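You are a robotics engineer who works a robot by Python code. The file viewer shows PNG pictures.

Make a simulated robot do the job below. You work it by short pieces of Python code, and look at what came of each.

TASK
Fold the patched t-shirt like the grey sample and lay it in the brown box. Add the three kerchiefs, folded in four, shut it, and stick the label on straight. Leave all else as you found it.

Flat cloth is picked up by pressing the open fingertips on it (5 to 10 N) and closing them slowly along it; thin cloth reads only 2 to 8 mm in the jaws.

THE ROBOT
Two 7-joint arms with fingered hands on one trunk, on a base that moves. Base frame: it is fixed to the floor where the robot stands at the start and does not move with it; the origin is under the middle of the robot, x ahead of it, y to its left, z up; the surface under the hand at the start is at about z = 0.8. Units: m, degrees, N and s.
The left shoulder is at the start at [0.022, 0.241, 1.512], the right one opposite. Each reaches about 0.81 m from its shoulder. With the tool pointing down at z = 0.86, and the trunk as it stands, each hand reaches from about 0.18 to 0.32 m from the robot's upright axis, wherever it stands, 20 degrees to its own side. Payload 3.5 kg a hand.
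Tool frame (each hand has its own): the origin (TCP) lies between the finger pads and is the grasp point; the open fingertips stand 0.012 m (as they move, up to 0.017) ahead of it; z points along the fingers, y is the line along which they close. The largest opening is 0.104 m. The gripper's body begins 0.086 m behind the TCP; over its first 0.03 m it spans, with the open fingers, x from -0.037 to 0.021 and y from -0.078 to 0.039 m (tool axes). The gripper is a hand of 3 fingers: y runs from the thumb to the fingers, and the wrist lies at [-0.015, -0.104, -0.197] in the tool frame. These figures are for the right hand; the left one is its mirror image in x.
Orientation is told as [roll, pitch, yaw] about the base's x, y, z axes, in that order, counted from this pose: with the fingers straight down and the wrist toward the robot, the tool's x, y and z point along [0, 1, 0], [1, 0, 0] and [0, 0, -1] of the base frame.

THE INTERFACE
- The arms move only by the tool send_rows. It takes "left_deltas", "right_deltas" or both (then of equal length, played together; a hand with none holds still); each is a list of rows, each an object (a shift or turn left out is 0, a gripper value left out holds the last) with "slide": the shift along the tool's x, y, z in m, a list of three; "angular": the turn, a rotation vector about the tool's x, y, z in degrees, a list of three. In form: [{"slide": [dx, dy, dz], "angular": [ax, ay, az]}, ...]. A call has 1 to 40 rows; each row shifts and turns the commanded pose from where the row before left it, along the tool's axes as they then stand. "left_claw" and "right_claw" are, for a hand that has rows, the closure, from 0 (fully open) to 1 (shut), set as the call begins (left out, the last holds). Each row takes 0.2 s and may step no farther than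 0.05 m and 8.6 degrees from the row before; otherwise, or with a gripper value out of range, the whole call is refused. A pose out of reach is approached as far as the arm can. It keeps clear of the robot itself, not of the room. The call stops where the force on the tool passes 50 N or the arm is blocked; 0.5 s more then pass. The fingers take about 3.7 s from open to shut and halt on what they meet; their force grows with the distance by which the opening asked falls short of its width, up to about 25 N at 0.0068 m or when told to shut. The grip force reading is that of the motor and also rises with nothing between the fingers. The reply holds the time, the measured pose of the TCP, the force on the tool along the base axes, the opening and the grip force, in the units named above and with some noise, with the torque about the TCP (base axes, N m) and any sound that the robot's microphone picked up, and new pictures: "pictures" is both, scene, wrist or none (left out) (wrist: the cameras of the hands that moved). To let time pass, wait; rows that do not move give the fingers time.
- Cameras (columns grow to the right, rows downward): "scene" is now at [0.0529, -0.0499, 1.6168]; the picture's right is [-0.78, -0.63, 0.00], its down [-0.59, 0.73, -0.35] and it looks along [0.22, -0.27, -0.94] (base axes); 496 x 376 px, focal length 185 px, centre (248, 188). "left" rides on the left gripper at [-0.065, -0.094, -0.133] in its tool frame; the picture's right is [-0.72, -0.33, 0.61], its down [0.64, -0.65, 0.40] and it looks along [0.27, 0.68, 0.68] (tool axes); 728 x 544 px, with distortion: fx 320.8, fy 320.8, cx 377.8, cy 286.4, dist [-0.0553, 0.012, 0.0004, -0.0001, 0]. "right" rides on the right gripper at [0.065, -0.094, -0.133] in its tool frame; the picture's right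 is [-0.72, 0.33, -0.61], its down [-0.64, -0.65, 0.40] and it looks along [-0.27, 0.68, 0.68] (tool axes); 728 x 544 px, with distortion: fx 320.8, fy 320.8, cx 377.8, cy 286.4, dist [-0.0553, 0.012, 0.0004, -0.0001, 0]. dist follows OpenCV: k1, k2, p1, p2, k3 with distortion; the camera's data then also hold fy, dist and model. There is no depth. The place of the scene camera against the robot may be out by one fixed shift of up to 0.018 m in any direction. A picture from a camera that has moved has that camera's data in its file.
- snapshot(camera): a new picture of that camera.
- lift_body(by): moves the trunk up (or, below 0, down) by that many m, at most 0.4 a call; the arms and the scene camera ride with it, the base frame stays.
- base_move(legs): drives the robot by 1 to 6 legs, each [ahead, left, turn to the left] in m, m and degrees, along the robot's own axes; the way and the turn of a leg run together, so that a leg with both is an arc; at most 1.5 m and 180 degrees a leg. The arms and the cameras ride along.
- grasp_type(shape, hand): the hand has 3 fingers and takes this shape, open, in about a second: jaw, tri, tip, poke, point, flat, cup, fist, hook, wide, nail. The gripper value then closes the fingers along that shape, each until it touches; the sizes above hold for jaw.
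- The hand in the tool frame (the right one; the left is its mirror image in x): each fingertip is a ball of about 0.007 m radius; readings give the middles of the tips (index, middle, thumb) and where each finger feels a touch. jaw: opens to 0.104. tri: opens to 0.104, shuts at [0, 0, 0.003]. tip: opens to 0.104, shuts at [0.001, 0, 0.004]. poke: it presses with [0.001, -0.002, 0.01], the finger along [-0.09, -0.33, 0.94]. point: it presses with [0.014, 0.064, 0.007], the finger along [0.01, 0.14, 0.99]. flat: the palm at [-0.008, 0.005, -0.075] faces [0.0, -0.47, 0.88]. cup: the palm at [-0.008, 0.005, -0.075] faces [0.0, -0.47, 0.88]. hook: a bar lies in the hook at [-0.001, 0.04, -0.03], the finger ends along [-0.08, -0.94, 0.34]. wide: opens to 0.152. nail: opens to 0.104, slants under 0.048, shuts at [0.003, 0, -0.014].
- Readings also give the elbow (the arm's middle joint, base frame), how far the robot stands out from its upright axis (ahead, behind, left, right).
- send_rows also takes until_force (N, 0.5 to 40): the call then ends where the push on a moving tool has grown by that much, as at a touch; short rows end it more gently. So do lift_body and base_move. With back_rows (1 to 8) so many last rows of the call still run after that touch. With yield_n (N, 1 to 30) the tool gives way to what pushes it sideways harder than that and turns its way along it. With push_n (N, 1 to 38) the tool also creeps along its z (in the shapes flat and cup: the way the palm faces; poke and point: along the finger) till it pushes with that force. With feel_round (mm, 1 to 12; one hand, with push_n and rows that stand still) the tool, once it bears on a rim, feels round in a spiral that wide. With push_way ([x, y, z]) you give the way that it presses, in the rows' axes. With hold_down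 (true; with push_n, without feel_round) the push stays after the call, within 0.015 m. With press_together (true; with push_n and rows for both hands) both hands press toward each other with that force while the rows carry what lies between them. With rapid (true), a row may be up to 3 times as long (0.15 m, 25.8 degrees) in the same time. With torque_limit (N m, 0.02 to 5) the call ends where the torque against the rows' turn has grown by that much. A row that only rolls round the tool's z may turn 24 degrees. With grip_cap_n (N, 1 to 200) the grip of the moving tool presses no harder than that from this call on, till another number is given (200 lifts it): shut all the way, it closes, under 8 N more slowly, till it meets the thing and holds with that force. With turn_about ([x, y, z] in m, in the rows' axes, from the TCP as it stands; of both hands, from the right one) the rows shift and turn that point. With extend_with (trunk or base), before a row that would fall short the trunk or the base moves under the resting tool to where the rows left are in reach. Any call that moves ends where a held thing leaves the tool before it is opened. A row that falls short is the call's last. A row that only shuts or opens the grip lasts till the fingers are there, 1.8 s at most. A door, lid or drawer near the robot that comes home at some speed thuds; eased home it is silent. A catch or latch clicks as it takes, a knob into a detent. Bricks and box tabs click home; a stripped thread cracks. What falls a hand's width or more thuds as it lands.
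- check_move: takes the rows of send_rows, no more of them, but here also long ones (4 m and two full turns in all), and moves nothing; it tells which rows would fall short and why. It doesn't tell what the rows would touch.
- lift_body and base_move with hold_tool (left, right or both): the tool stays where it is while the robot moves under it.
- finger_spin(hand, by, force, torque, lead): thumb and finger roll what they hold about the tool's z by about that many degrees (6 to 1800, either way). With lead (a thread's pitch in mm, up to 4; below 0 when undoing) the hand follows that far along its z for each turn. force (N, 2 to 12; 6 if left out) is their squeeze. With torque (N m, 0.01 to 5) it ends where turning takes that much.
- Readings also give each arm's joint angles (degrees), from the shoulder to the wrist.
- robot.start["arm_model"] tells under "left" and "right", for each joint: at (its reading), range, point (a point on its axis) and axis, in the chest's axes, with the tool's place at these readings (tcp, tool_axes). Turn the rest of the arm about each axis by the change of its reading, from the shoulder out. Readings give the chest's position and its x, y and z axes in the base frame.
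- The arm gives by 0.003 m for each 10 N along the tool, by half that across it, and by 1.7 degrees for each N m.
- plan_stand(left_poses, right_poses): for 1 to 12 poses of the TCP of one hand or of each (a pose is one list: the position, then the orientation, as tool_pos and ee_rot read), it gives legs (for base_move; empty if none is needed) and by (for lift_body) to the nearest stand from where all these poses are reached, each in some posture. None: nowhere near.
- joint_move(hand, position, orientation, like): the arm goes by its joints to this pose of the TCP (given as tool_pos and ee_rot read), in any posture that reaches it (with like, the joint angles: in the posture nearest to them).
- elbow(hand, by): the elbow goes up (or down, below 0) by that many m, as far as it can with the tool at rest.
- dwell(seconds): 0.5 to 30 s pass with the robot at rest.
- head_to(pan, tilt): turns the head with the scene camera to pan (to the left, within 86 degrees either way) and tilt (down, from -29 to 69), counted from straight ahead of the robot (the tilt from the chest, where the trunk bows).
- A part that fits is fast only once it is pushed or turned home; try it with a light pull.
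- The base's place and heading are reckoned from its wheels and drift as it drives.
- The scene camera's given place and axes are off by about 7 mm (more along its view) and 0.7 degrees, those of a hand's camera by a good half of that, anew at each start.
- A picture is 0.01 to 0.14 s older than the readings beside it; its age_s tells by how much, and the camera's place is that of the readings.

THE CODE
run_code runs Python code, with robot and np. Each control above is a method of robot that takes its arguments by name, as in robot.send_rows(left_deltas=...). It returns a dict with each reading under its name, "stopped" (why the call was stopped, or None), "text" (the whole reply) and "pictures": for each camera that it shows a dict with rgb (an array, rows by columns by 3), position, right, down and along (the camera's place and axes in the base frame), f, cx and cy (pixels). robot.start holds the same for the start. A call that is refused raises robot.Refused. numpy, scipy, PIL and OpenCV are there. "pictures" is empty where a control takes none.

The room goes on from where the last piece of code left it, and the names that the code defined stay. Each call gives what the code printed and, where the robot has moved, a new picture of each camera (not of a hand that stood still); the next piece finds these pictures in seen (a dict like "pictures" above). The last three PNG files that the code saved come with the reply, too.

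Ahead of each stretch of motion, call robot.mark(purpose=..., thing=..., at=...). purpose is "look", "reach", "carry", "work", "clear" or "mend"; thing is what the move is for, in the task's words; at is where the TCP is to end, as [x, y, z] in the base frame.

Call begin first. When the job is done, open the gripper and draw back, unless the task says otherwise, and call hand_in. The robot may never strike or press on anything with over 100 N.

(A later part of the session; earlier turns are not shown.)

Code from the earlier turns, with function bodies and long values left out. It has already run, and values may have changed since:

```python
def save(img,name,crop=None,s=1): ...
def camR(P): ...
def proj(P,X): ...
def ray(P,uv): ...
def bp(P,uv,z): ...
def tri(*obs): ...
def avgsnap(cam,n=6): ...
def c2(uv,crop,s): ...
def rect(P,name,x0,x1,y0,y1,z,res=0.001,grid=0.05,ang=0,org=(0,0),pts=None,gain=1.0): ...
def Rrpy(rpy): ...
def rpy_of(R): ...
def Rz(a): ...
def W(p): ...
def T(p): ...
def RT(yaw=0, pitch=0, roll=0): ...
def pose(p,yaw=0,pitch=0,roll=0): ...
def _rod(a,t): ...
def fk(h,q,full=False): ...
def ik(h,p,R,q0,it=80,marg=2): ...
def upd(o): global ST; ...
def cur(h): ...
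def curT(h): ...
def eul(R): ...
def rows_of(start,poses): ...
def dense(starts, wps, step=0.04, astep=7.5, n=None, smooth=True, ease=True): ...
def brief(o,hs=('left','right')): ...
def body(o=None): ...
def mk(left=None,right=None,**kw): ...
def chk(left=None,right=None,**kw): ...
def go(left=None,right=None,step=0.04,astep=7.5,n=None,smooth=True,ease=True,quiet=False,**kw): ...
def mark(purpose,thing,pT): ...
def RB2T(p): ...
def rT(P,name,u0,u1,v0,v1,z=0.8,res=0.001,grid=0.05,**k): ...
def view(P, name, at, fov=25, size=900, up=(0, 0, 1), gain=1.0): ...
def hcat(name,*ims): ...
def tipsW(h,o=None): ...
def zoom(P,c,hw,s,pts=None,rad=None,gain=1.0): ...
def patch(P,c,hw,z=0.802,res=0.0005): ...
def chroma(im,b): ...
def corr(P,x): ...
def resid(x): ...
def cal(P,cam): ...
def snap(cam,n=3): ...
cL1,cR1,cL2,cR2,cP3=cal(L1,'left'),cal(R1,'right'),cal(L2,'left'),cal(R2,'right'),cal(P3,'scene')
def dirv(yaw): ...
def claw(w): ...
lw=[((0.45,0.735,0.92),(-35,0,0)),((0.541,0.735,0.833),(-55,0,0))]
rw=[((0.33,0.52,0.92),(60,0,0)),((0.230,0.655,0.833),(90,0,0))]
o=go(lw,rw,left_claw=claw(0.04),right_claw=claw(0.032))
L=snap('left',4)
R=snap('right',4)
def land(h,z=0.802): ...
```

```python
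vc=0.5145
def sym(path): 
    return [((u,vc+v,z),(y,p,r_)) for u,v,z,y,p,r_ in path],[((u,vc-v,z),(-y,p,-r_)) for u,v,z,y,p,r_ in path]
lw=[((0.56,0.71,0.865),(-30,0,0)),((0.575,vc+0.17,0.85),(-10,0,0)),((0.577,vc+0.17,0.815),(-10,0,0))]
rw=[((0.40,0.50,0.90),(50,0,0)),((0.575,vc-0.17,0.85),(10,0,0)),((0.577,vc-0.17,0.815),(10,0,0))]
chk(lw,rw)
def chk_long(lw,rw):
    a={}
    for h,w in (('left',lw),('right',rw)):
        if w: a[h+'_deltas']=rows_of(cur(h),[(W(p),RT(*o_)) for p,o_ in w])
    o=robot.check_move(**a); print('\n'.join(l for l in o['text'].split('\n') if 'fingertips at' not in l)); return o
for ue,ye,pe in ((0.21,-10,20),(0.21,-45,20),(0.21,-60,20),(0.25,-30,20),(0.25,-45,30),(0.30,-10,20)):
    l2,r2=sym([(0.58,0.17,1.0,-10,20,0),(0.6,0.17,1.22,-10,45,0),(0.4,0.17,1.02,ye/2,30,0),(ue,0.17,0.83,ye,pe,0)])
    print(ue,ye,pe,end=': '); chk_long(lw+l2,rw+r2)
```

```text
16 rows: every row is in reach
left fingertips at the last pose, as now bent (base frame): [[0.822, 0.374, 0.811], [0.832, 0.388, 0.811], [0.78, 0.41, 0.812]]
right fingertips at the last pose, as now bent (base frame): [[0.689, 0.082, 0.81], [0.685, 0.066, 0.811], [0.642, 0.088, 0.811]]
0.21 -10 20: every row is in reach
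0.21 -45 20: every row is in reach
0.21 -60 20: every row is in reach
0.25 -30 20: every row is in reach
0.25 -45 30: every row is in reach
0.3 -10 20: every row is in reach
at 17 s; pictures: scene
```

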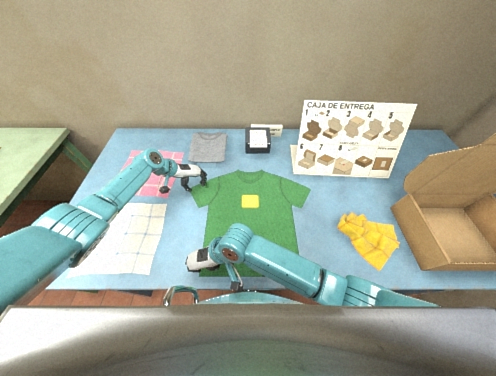

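```python
mark("reach","the patched t-shirt's shoulders",(0.559,vc+0.175,0.813))
lw=[((0.552,0.71,0.855),(-25,0,0)),((0.559,vc+0.175,0.826),(0,0,0))]
rw=[((0.42,0.47,0.89),(40,0,0)),((0.559,vc-0.175,0.826),(0,0,0))]
o=go(lw,rw,right_claw=claw(0.04))
def still(n): return [{'slide':[0,0,0],'angular':[0,0,0]} for _ in range(n)]
def down(hs,d=0.02,st=0.004,f=4,**kw):
    a={}
    for h in hs:
        R=cur(h)[1]; a[h+'_deltas']=[{'slide':[float(x) for x in R.T@np.array([0,0,-st])]} for _ in range(int(round(d/st)))]
    o=upd(robot.send_rows(**a,until_force=f,**kw)); brief(o,hs); return o
def hold(hs,n=3,**kw):
    o=upd(robot.send_rows(**{h+'_deltas':still(n) for h in hs},**kw)); brief(o,hs); return o
LR=('left','right')
o=down(LR,0.02,0.004,4)
o=hold(LR,4,push_n=7)
print(T(tipsW('left')),T(tipsW('right')))
```

```text
t=21.0 stopped=None
 left T=[0.5583 0.689  0.8253] ypr=[-0.3  0.4 -0. ] F=[-0.  -0.2  0.3] w=0.0400 gf=0.0 q=[ 30   8 -28  63   3 -50  27]
 right T=[0.5593 0.337  0.8258] ypr=[-0.1 -0.3  0.2] F=[-0.1 -0.1  0.2] w=0.0403 gf=0.0 q=[ 31  10 -28  63   7 -50  25]
 left joints allow a turn about the tool's z of: [60.0, -60.0] | right joints allow a turn about the tool's z of: [60.0, -60.0]
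t=22.6 stopped=stopped in row 5 (left hand): the force on the tool changed by as much as was asked; the commanded pose now lies on the row's line, as far along as the tool got
 left T=[0.5596 0.6894 0.8138] ypr=[-0.3  0.4 -0. ] F=[ 0.  -0.3  1.4] w=0.0403 gf=0.1 q=[ 31   8 -28  59   3 -47  27]
 right T=[0.5593 0.3378 0.8138] ypr=[-0.1 -0.2  0.2] F=[-0.1 -0.1  1.6] w=0.0392 gf=0.0 q=[ 31  10 -28  59   6 -47  25]
 left joints allow a turn about the tool's z of: [50.0, -60.0] | right joints allow a turn about the tool's z of: [60.0, -50.0] | stopped in row 5 (left hand): the force on the tool changed by as much as was asked; the commanded pose now lies on the row's line, as far along as the tool got
t=23.9 stopped=None
 left T=[0.5596 0.6891 0.8132] ypr=[-0.4  0.6 -0.1] F=[-0.6  0.8  7.7] w=0.0395 gf=0.1 q=[ 31   8 -28  59   3 -47  28]
 right T=[0.5591 0.3373 0.8133] ypr=[ 0.  -0.1  0.3] F=[0.2 1.1 7.4] w=0.0389 gf=0.1 q=[ 31  10 -28  59   6 -47  25]
 left_mean force: [-0.55, 0.5, 5.79] | right_mean force: [0.13, 0.48, 5.66] | left joints allow a turn about the tool's z of: [50.0, -50.0] | right joints allow a turn about the tool's z of: [60.0, -50.0]
[[0.5862 0.684  0.8098]
 [0.5871 0.7    0.8093]
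 [0.5307 0.6886 0.8096]] [[0.5852 0.3435 0.8098]
 [0.586  0.3263 0.8086]
 [0.5328 0.3375 0.8105]]
at 24 s; pictures: scene, right, left
```

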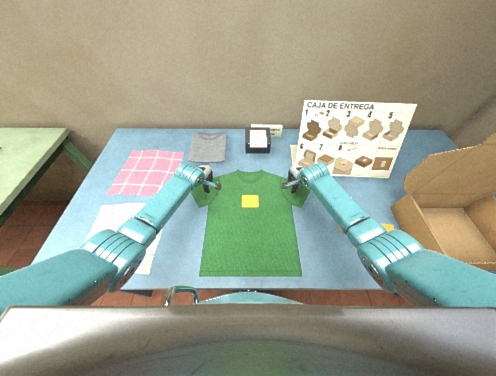

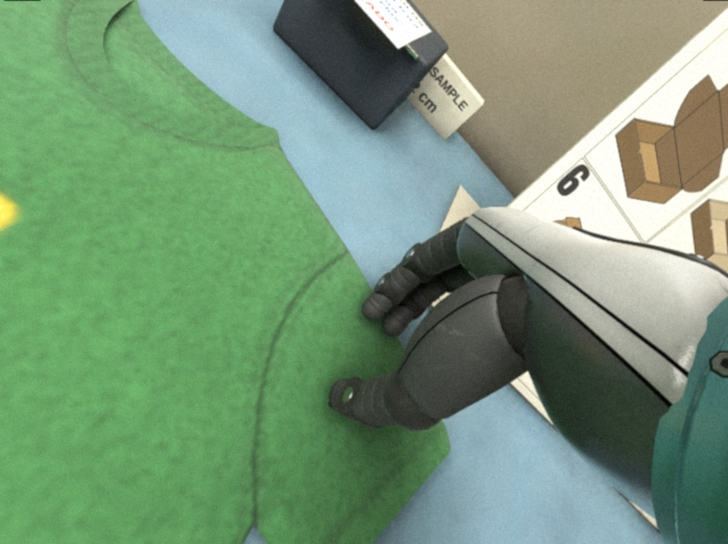

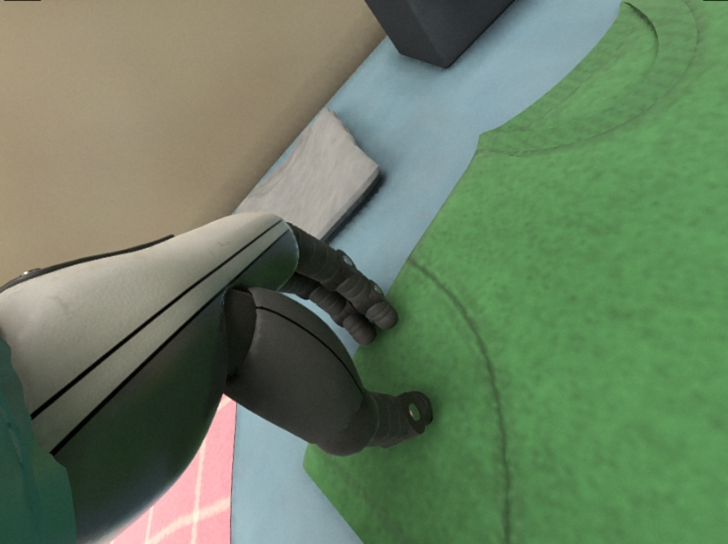

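```python
mark("work","pinch the patched t-shirt's shoulders",(0.559,vc+0.175,0.813))
o=hold(LR,10,push_n=7,left_claw=1.0,right_claw=1.0)
print(o['left_fingertips'],o['right_fingertips'])
L=snap('left',2);R=snap('right',2)
hcat('a.png',zoom(L,(400,360),100,4,gain=1.4),zoom(R,(355,350),100,4,gain=1.4))
```

```text
t=28.3 stopped=None
 left T=[0.5593 0.6889 0.8136] ypr=[-0.4  0.6 -0. ] F=[0.3 0.1 5.1] w=0.0000 gf=25.0 q=[ 30   8 -28  59   3 -47  28]
 right T=[0.5595 0.3375 0.8135] ypr=[-0.1 -0.2  0.3] F=[-0.1  0.7  6.8] w=0.0000 gf=25.3 q=[ 31  10 -28  59   6 -47  25]
 left_mean force: [-0.62, 0.29, 6.9] | right_mean force: [1.16, 0.4, 6.71] | left joints allow a turn about the tool's z of: [50.0, -50.0] | right joints allow a turn about the tool's z of: [60.0, -50.0]
[[-0.0074, 0.0022, 0.0046], [0.008, 0.0029, 0.0043], [0.0004, -0.0104, 0.0029]] [[0.0076, 0.0002, 0.0039], [-0.0088, 0.0013, 0.0037], [0.0008, -0.0112, 0.0043]]
at 28 s; pictures: scene, right, left, a.png
```

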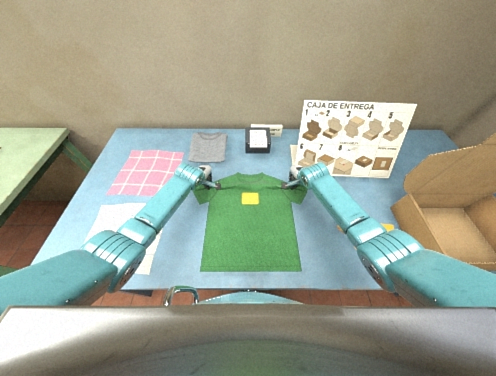

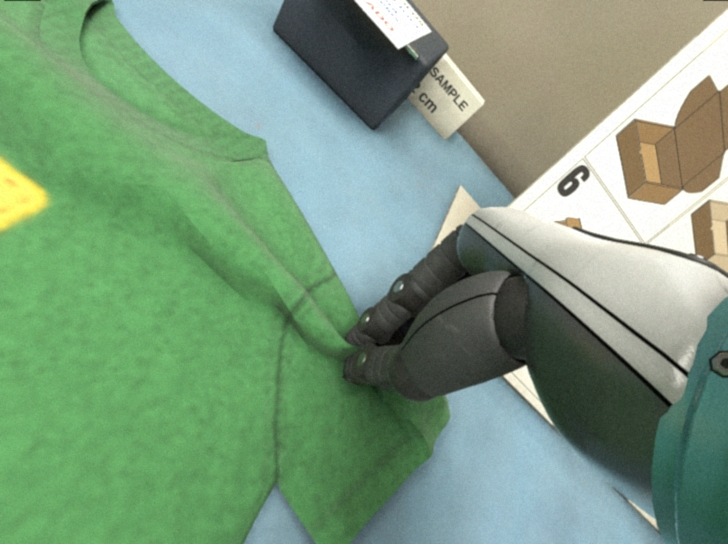

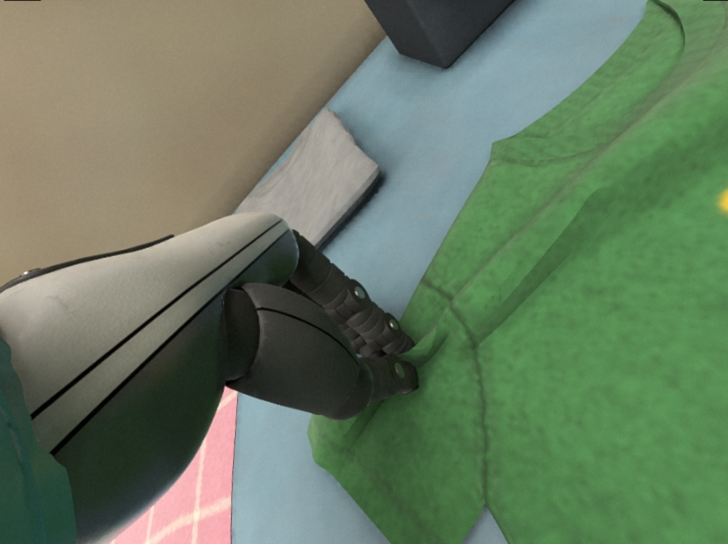

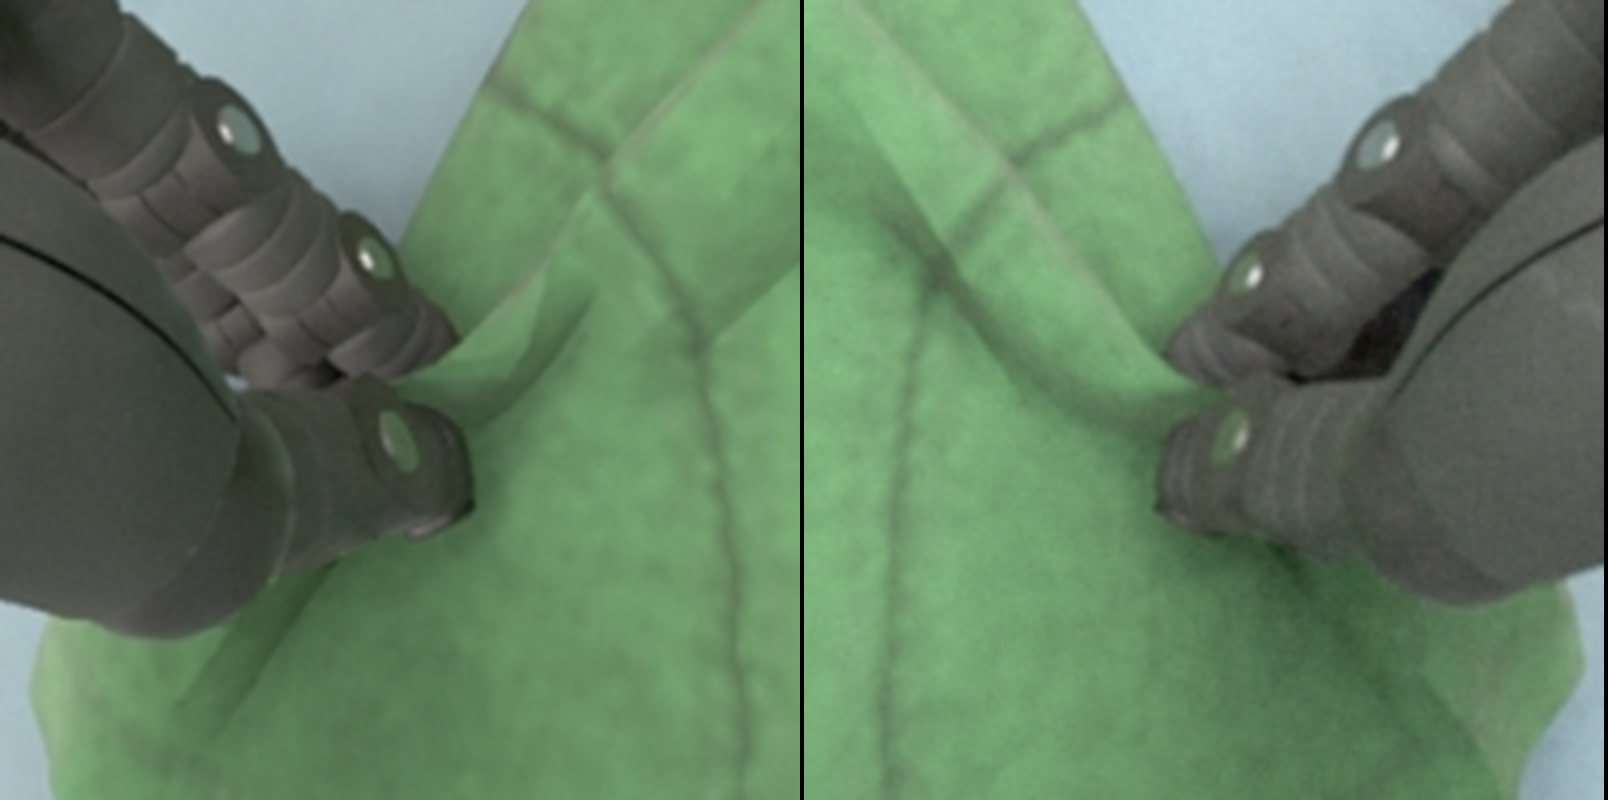

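```python
mark("work","turn the patched t-shirt face down",(0.59,vc+0.175,1.23))
l2,r2=sym([(0.555,0.175,0.95,0,10,0)])
o=go(l2,r2,step=0.02)
```

```text
t=30.8 stopped=None
 left T=[0.5558 0.6891 0.9467] ypr=[ 0.1  9.6 -0. ] F=[-0.  -0.4 -0.5] w=0.0000 gf=24.9 q=[ 27  16 -29  93   2 -66  32]
 right T=[0.5543 0.34   0.945 ] ypr=[ 0.  10.1 -0.2] F=[-0.1  0.4 -0.7] w=0.0000 gf=25.4 q=[ 25  16 -25  93   2 -64  28]
 left joints allow a turn about the tool's z of: [120.0, -110.0] | right joints allow a turn about the tool's z of: [120.0, -120.0]
at 31 s; pictures: scene, right, left
```

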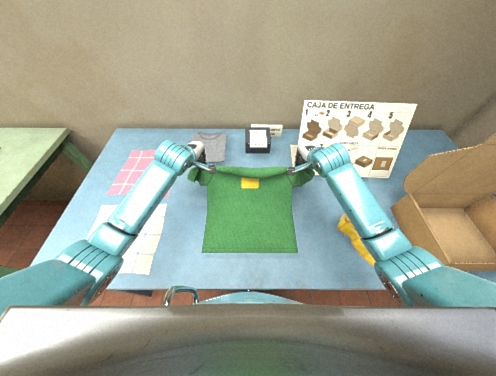

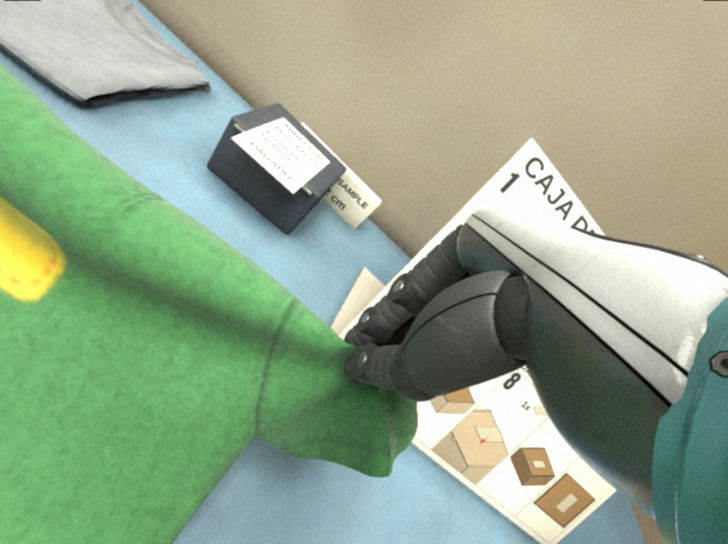

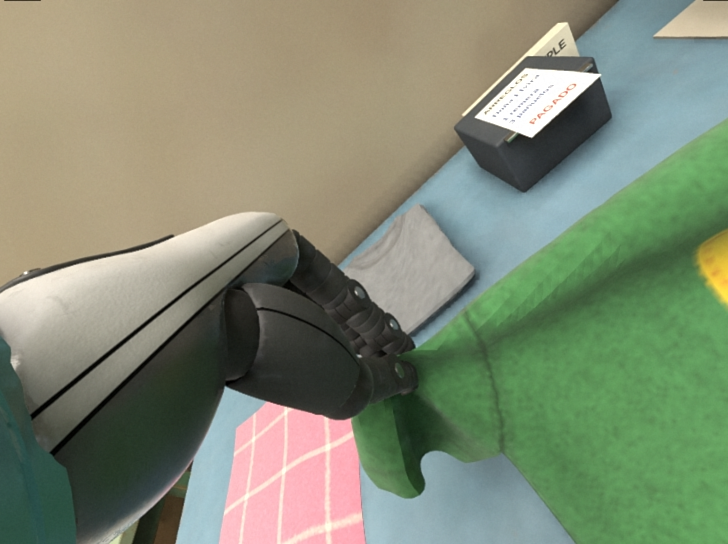

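```python
L4=snap('left',4);R4=snap('right',6)
V=view(R4,'a.png',(0.66,0.05,0.86),50,1000)
l2,r2=sym([(0.57,0.175,1.08,0,28,0),(0.605,0.175,1.225,0,45,0)])
o=go(l2,r2,step=0.025)
```

```text
t=35.4 stopped=None
 left T=[0.6051 0.6895 1.2256] ypr=[ 0.1 45.   0. ] F=[ 0.4  0.6 -2.6] w=0.0000 gf=25.2 q=[ 39  17 -26 114  -8 -66  33]
 right T=[0.6045 0.3394 1.2249] ypr=[-0.1 45.1  0. ] F=[-0.6  0.4 -1.5] w=0.0000 gf=24.8 q=[ 37  16 -21 114  -6 -64  28]
 left joints allow a turn about the tool's z of: [240.0, -120.0] | right joints allow a turn about the tool's z of: [70.0, -240.0]
at 36 s; pictures: scene, right, left, a.png
```

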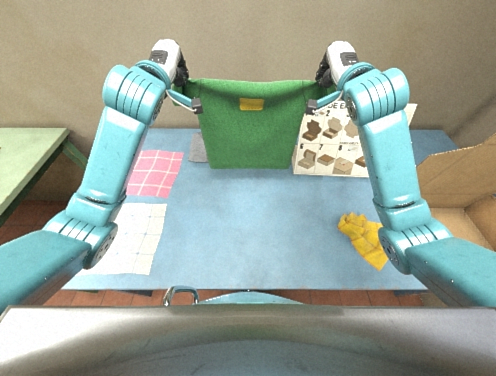

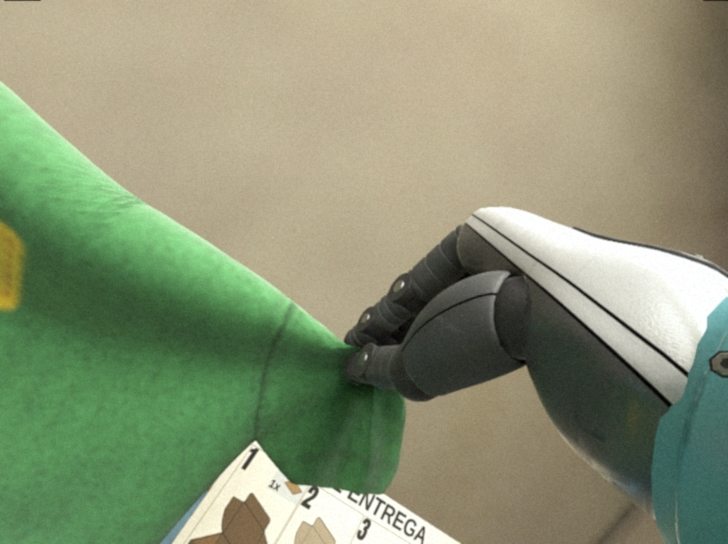

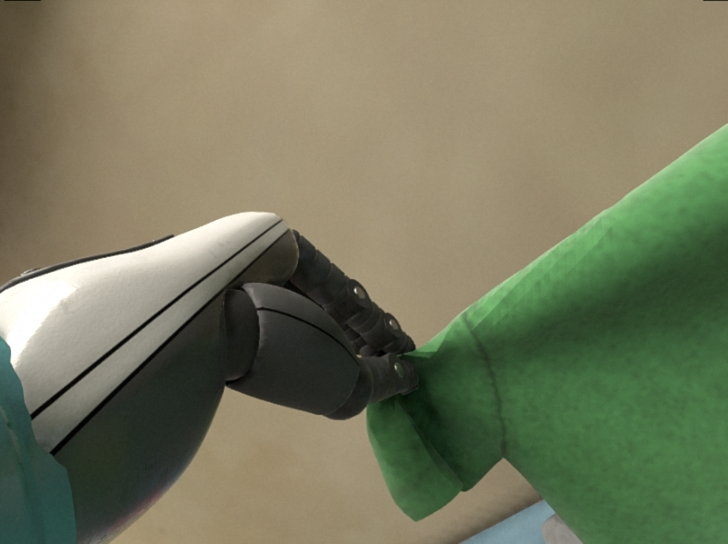

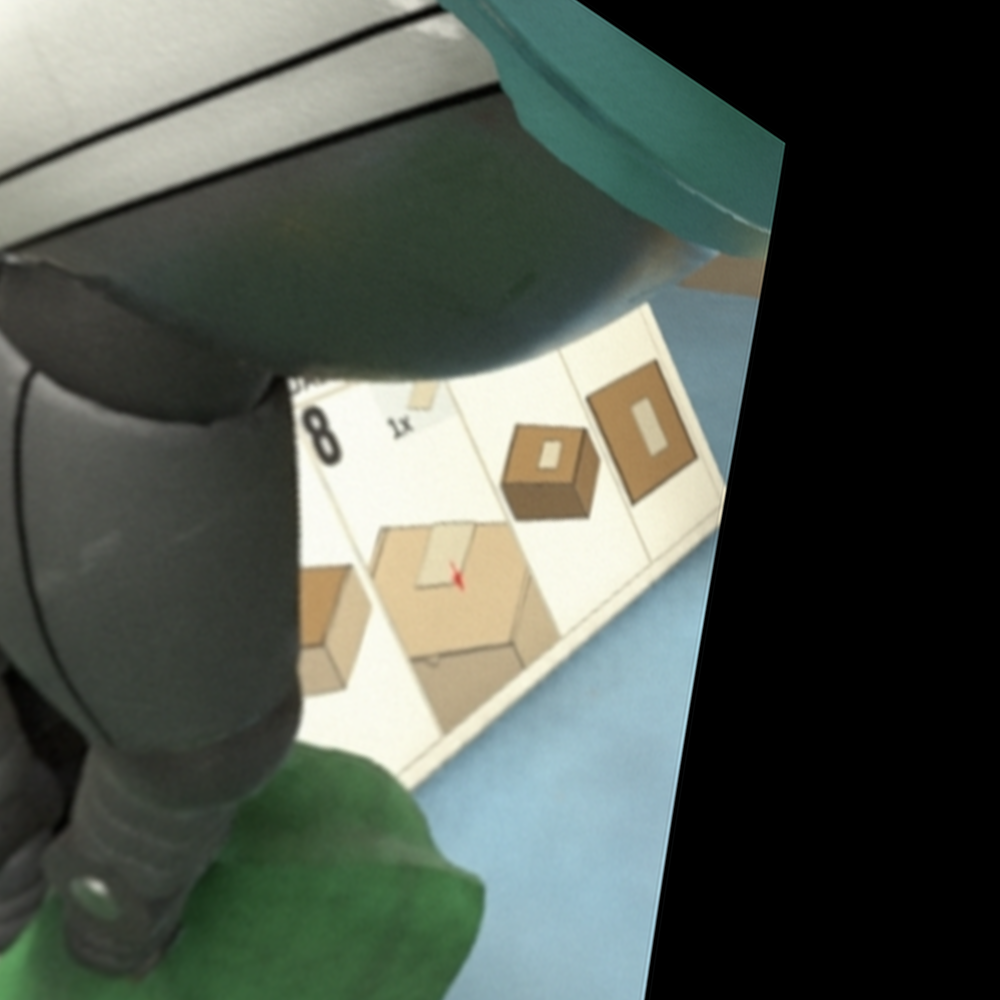

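```python
S=snap('scene',4)
save(S,'a.png',(170,60,330,200),6)
def bpu(P,uv,u):
    d=T(ray(P,uv)); p=T(P['position']); t=(u-p[0])/d[:,0]; return p+d*t[:,None]
for u in (0.58,0.60,0.62): print(bpu(S,[(209.5,168.5),(291.5,168.5),(251,104)],u))
```

```text
[[0.58   0.6754 0.8995]
 [0.58   0.352  0.9012]
 [0.58   0.5174 1.1697]]
[[0.6    0.6816 0.8764]
 [0.6    0.3446 0.8781]
 [0.6    0.5169 1.1578]]
[[0.62   0.6877 0.8533]
 [0.62   0.3373 0.8551]
 [0.62   0.5165 1.1459]]
at 38 s; pictures: a.png
```

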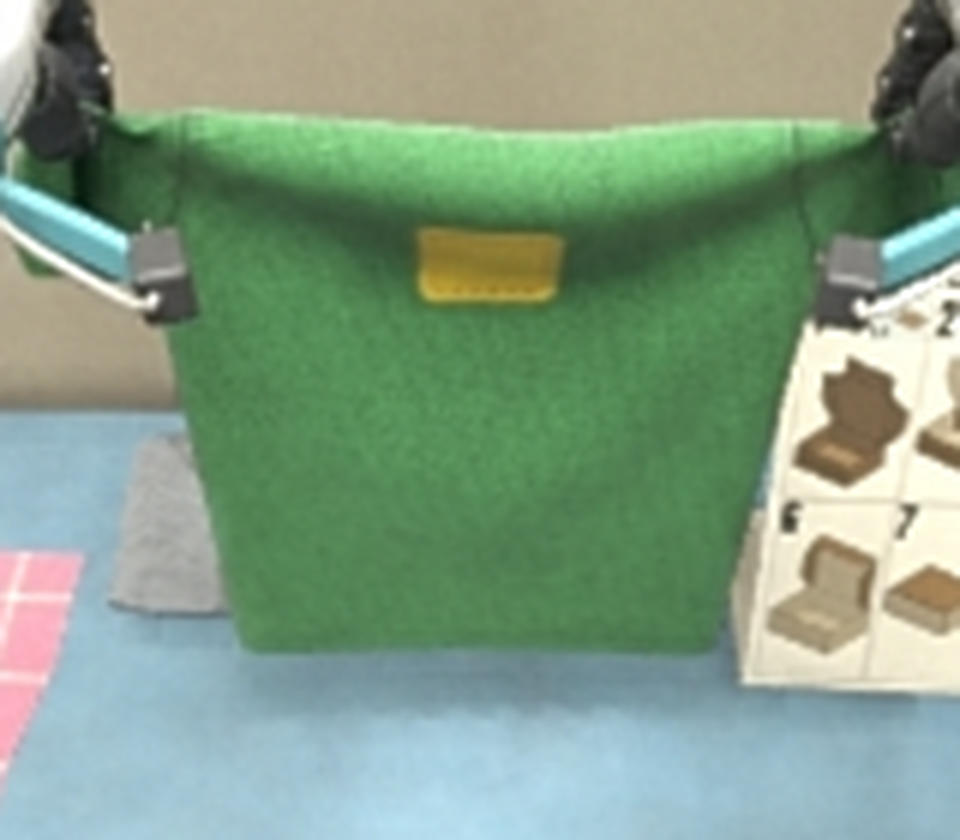

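```python
path=[(0.625,0.175,1.175,0,45,0),(0.585,0.175,1.14,0,45,0),(0.50,0.175,1.065,0,42,0),(0.40,0.175,0.965,0,40,0),(0.315,0.175,0.88,0,38,0),(0.275,0.175,0.845,0,36,0),(0.25,0.175,0.832,0,35,0)]
l2,r2=sym(path); o=chk(l2,r2,step=0.022)
if 'every row' in o['text']:
    mark("work","lay the patched t-shirt face down",(0.25,vc+0.175,0.832))
    o=go(l2,r2,step=0.022)
    S=snap('scene',3); rT(S,'a.png',0.1,0.75,0.15,0.9,z=0.805,res=0.0008)
```

```text
26 rows: every row is in reach
left fingertips at the last pose, as now bent (base frame): [[0.507, 0.524, 0.83], [0.512, 0.538, 0.831], [0.501, 0.534, 0.823]]
right fingertips at the last pose, as now bent (base frame): [[0.37, 0.215, 0.83], [0.363, 0.2, 0.83], [0.359, 0.212, 0.824]]
t=43.3 stopped=None
 left T=[0.2495 0.6902 0.8314] ypr=[-0.1 34.9  0.1] F=[ 0.6  0.1 -0.6] w=0.0000 gf=24.9 q=[ -37   18  -29  104 -105  -35  113]
 right T=[0.2489 0.3393 0.8326] ypr=[ 0.2 35.   0.1] F=[ 0.3  0.3 -0.6] w=0.0000 gf=25.0 q=[ -39   19  -25  105 -108  -31  118]
 left joints allow a turn about the tool's z of: [280.0, -40.0] | right joints allow a turn about the tool's z of: [50.0, -280.0]
at 44 s; pictures: scene, right, left, a.png
```

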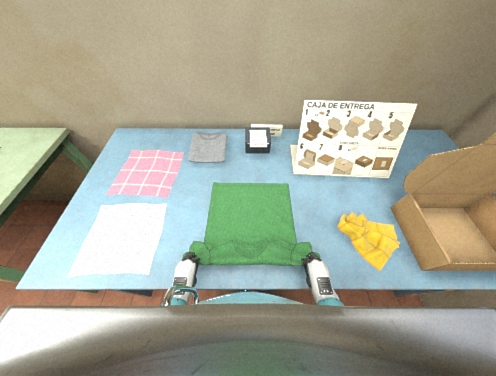

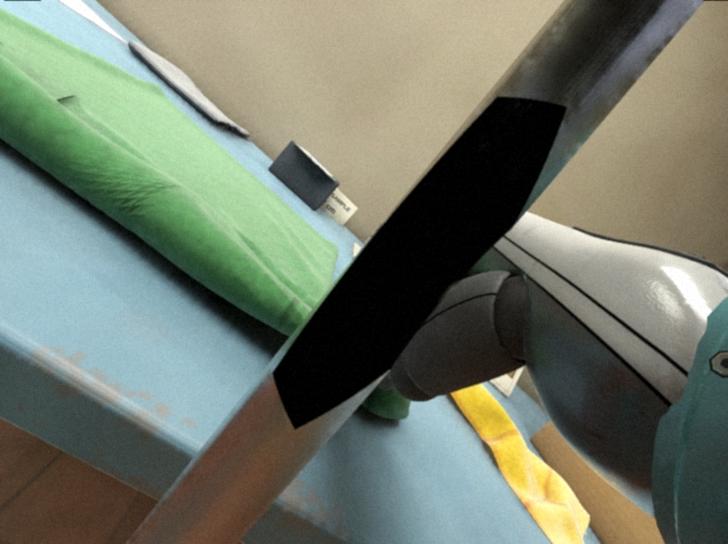

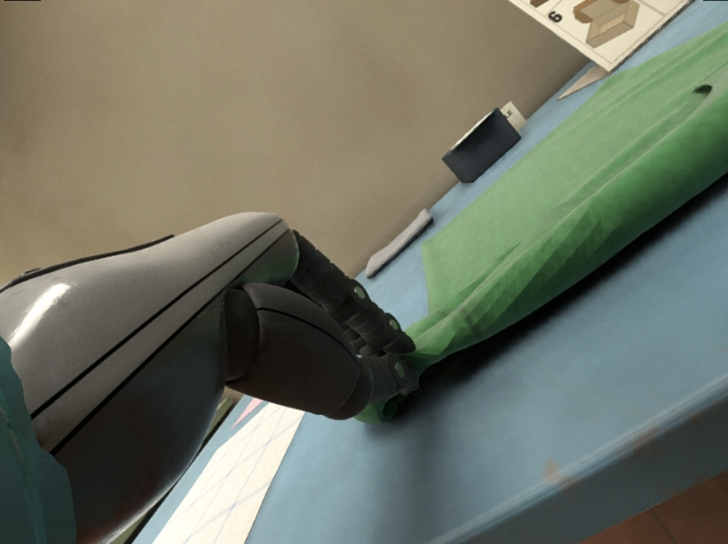

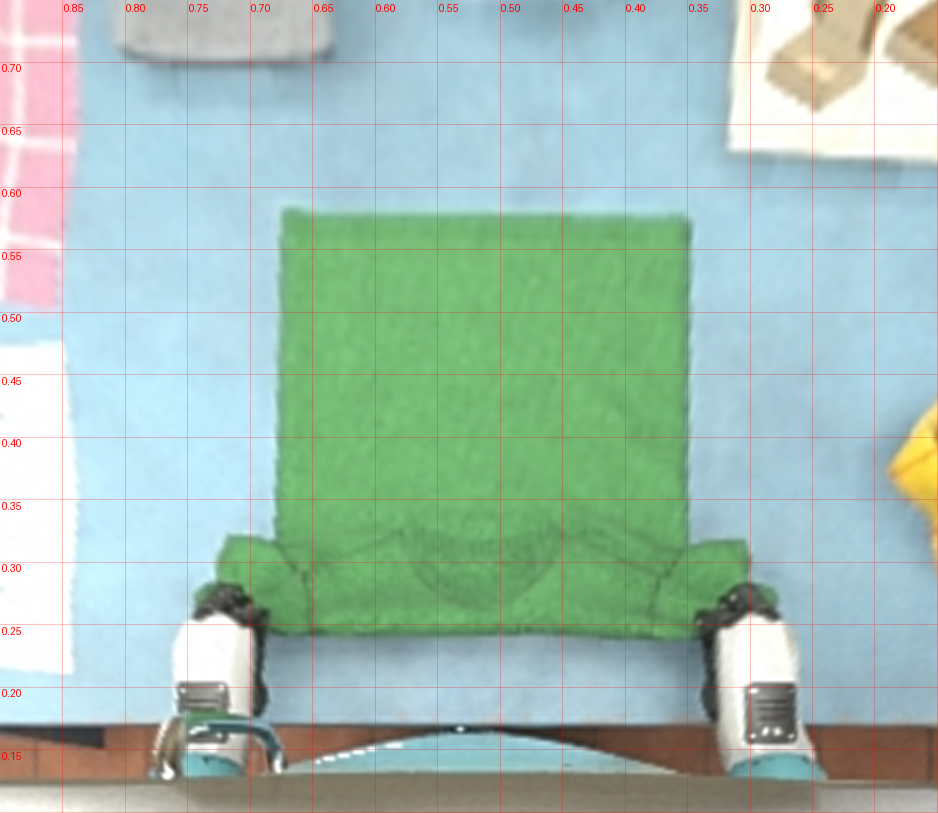

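```python
mark("clear","the patched t-shirt",(0.28,vc+0.21,0.91))
o=hold(LR,3,left_claw=claw(0.03),right_claw=claw(0.03))
l2,r2=sym([(0.235,0.18,0.865,0,25,0),(0.27,0.21,0.91,-25,5,0)])
o=go(l2,r2,step=0.025)
S=snap('scene',3); rT(S,'a.png',0.1,0.75,0.15,0.9,z=0.805,res=0.0008)
```

```text
t=44.9 stopped=None
 left T=[0.2497 0.6902 0.8315] ypr=[-0.1 34.9  0.1] F=[ 0.6  0.6 -0.9] w=0.0294 gf=0.0 q=[ -37   18  -29  104 -105  -35  113]
 right T=[0.2491 0.339  0.8327] ypr=[ 0.2 34.9  0.1] F=[ 0.3  0.  -0.5] w=0.0302 gf=0.1 q=[ -39   19  -25  105 -108  -31  117]
 left_mean force: [0.68, 0.08, -0.68] | right_mean force: [0.21, 0.04, -0.6] | left joints allow a turn about the tool's z of: [280.0, -40.0] | right joints allow a turn about the tool's z of: [50.0, -280.0]
t=46.8 stopped=None
 left T=[0.2692 0.7245 0.9109] ypr=[-24.9   5.   -0. ] F=[0.1 0.3 0.2] w=0.0294 gf=0.0 q=[-18  54 -31 137   3 -50  39]
 right T=[0.2693 0.3044 0.9099] ypr=[24.9  4.9  0.1] F=[-0.2  0.5 -0.1] w=0.0302 gf=0.0 q=[-19  60 -30 136   5 -46  41]
 left joints allow a turn about the tool's z of: [280.0, -80.0] | right joints allow a turn about the tool's z of: [90.0, -280.0]
at 47 s; pictures: scene, right, left, a.png
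```

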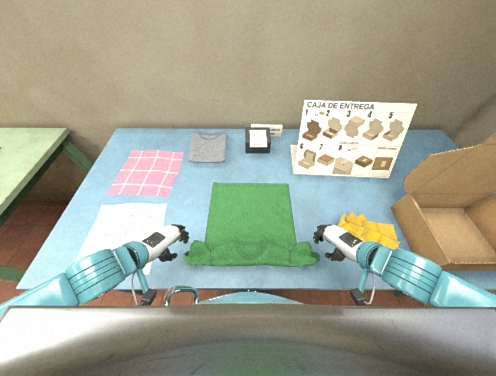

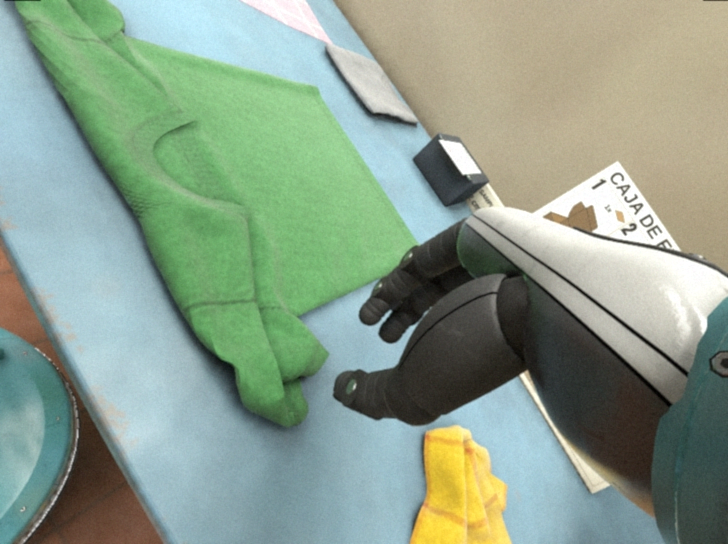

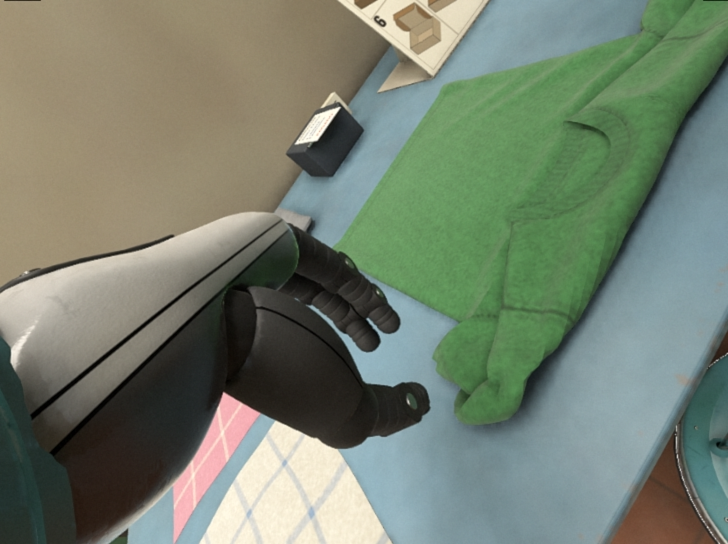

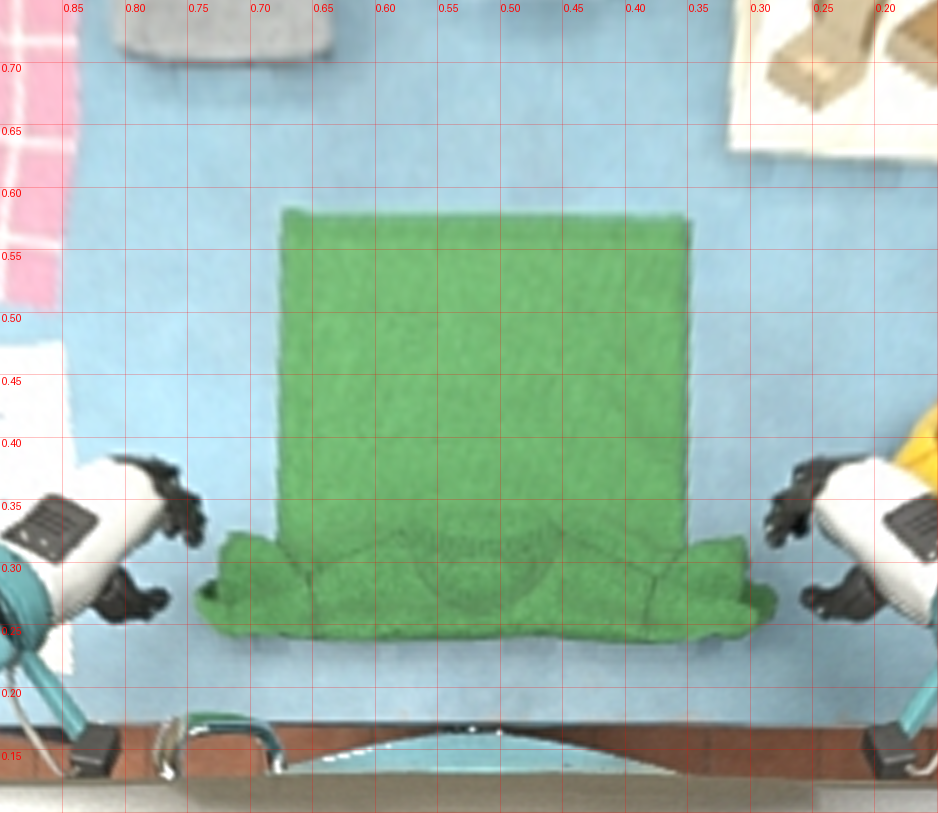

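```python
L=snap('left',4);R=snap('right',4)
hcat('a.png',view(L,None,(0.275,0.70,0.81),36,780,gain=1.3),view(R,None,(0.275,0.33,0.81),36,780,gain=1.2))
hcat('b.png',view(L,None,(0.29,0.52,0.81),36,780,gain=1.3),view(R,None,(0.29,0.51,0.81),36,780,gain=1.2))
for nm,a,b in (('neck peak R',(564,121),(247,208)),('neck peak L',(511,222),(197,122))):
    X,e=tri((L,a),(R,b)); print(nm,T(X),e)
```

```text
neck peak R [0.3322 0.4631 0.8112] [array([1.3, 0.6]), array([ 1.3, -0.7])]
neck peak L [0.3364 0.5721 0.8027] [array([-3. , -1.7]), array([-3. ,  1.2])]
at 47 s; pictures: a.png, b.png
```

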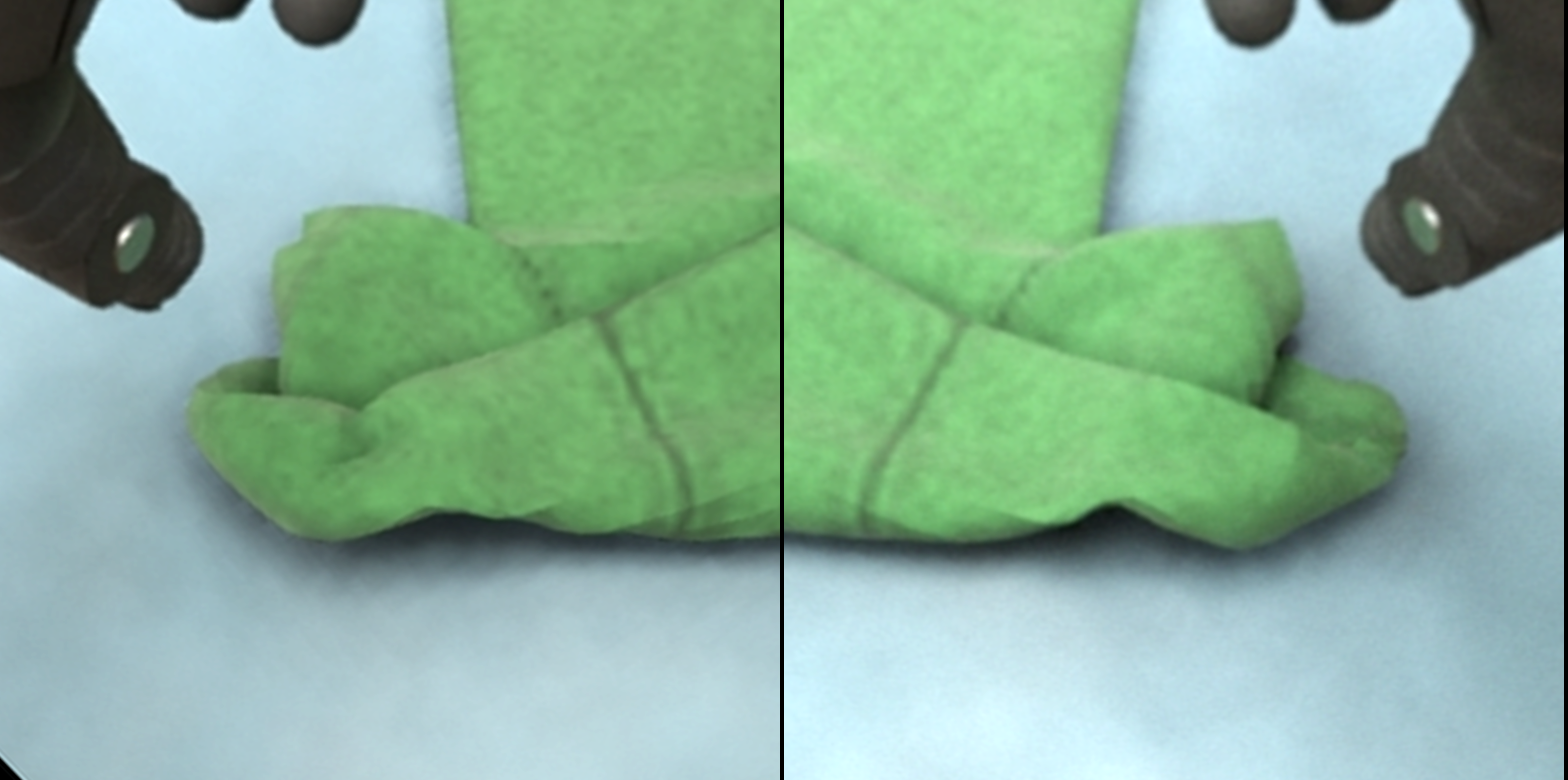

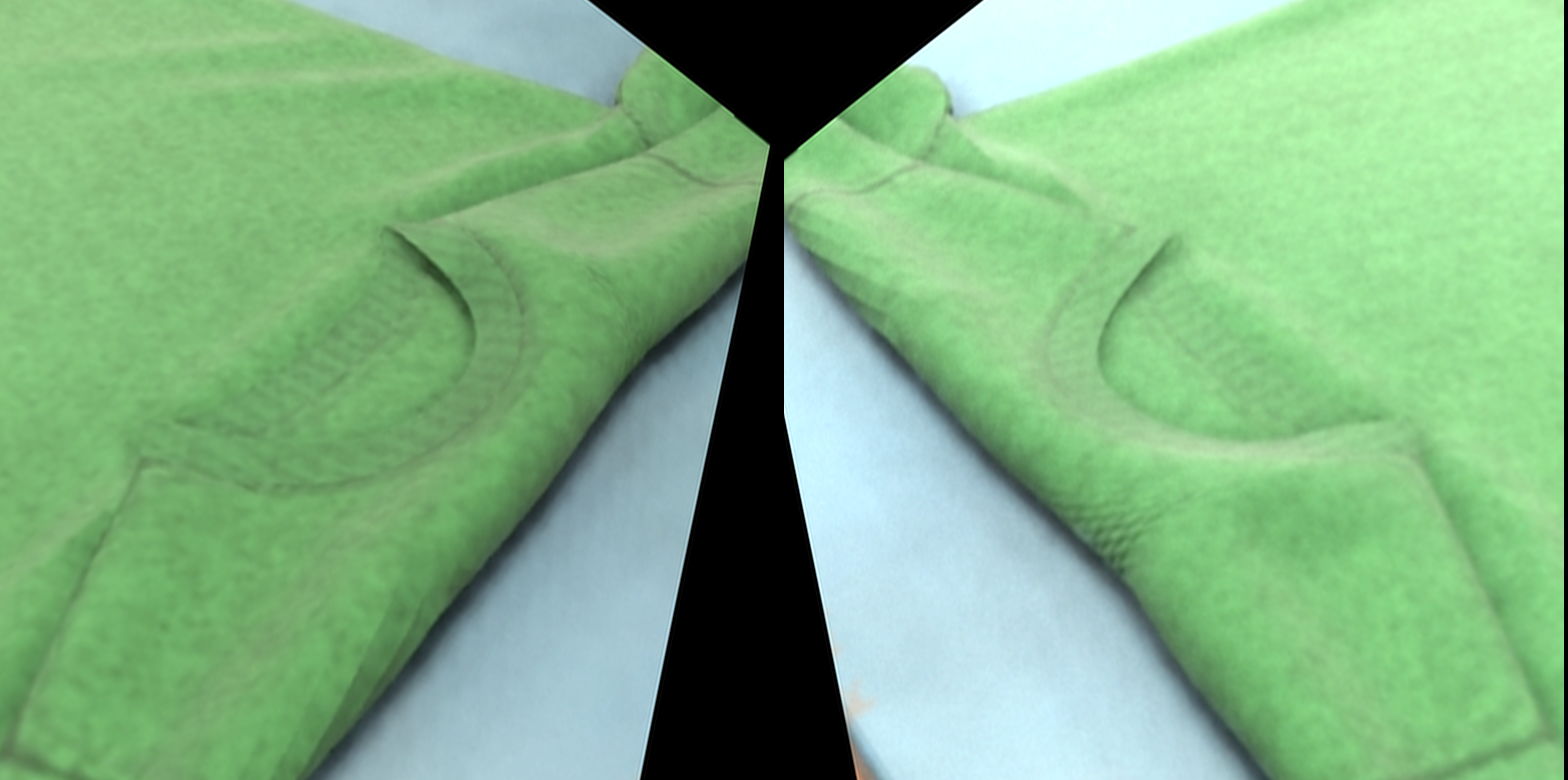

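```python
mark("mend","the patched t-shirt's folded-back collar",(0.318,vc,0.818))
o=upd(robot.base_move(legs=[[-0.07,0,0]])); body()
lw=[((0.36,0.66,0.89),(-55,0,0)),((0.42,0.575,0.826),(-72,0,0))]
rw=[((0.29,0.44,0.89),(65,0,0)),((0.316,vc,0.834),(90,0,0))]
o=chk(lw,rw)
o2=chk_long(None,rw+[((0.14,vc,0.815),(90,0,0))])
if 'every row' in o['text'] and 'every row' in o2['text']:
    o=go(lw,rw,step=0.035,left_claw=claw(0.07),right_claw=claw(0.085))
```

```text
base T [-0.077  0.525  0.   ] hd -0.3 chest T [-0.057  0.525  1.331] axes [[0.9138, -0.4031, -0.0498], [0.4036, 0.9149, 0.0], [0.0456, -0.0201, 0.9988]] travel [-0.425, 0.329] out [0.34, 0.24, 0.55, 0.57] elbows [-0.08   1.003  1.146] [-0.076  0.032  1.167]
10 rows: every row is in reach
left fingertips at the last pose, as now bent (base frame): [[0.607, 0.336, 0.822], [0.624, 0.335, 0.822], [0.616, 0.382, 0.823]]
right fingertips at the last pose, as now bent (base frame): [[0.499, 0.367, 0.83], [0.515, 0.36, 0.83], [0.486, 0.323, 0.831]]
every row is in reach
t=50.9 stopped=None
 left T=[0.419  0.5748 0.826 ] ypr=[-72.3   0.1  -0.2] F=[-1.  -0.4  0.8] w=0.0711 gf=0.1 q=[ 45  13 -59  54  74 -48 -53]
 right T=[0.3152 0.5144 0.8342] ypr=[89.9 -0.  -0.2] F=[-0.3 -0.3  0. ] w=0.0876 gf=0.1 q=[ 40  19 -68  77  70 -52 -50]
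 left joints allow a turn about the tool's z of: [20.0, -110.0] | right joints allow a turn about the tool's z of: [100.0, -60.0]
at 51 s; pictures: scene, right, left
```

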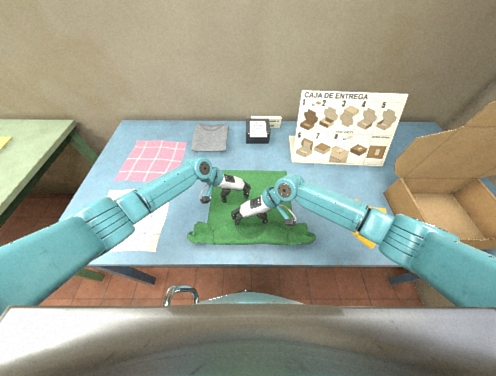

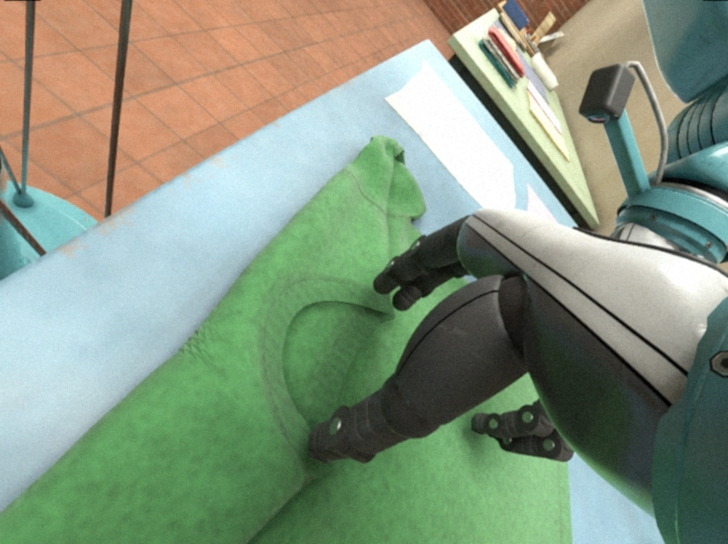

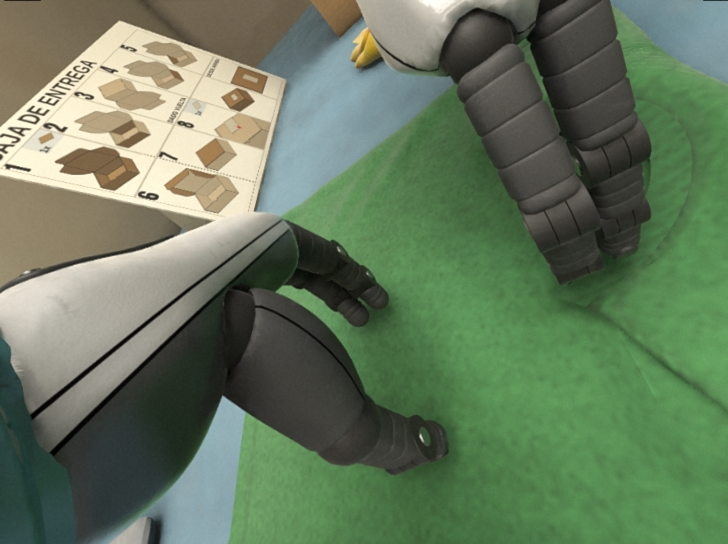

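```python
L5=snap('left',4)
mark("mend","sweep out the patched t-shirt's collar",(0.16,vc,0.814))
o=down(['left'],0.02,0.004,4)
o=hold(['left'],3,push_n=10,hold_down=True)
o=down(['right'],0.028,0.004,3)
p=curT('right')
o=go(None,[((0.235,p[1],p[2]),None)],step=0.01,push_n=2.5)
```

```text
t=52.5 stopped=stopped in row 5 (left hand): the force on the tool changed by as much as was asked; the commanded pose now lies on the row's line, as far along as the tool got
 left T=[0.4191 0.5744 0.8138] ypr=[-72.2   0.1  -0.1] F=[-1.  -0.1  1.6] w=0.0714 gf=0.0 q=[ 44  11 -58  50  74 -47 -57]
 left joints allow a turn about the tool's z of: [20.0, -100.0] | stopped in row 5 (left hand): the force on the tool changed by as much as was asked; the commanded pose now lies on the row's line, as far along as the tool got
t=53.2 stopped=None
 left T=[0.4201 0.5741 0.8127] ypr=[-72.2   0.4  -0.1] F=[-2.6  0.2  9. ] w=0.0714 gf=0.0 q=[ 44  11 -58  49  75 -47 -58]
 left_mean force: [-1.34, 1.15, 5.86] | left_still pressing with: 10 | right_mean force: [-0.32, -0.05, -0.01] | left joints allow a turn about the tool's z of: [20.0, -100.0]
t=55.1 stopped=stopped in row 7 (right hand): the force on the tool changed by as much as was asked; the commanded pose now lies on the row's line, as far along as the tool got
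 right T=[0.3148 0.5149 0.8166] ypr=[89.9  0.1 -0.2] F=[0.1 0.3 2.7] w=0.0652 gf=12.5 q=[ 39  18 -68  72  71 -50 -54]
 left_still pressing with: 10 | right joints allow a turn about the tool's z of: [90.0, -60.0] | stopped in row 7 (right hand): the force on the tool changed by as much as was asked; the commanded pose now lies on the row's line, as far along as the tool got
t=57.7 stopped=None
 right T=[0.2358 0.5148 0.8159] ypr=[89.9 -0.  -0.3] F=[ 2.  -0.1  2.7] w=0.0398 gf=0.1 q=[ 31  25 -70  91  58 -49 -39]
 left_still pressing with: 10 | right joints allow a turn about the tool's z of: [90.0, -160.0]
at 58 s; pictures: scene, right, left
```

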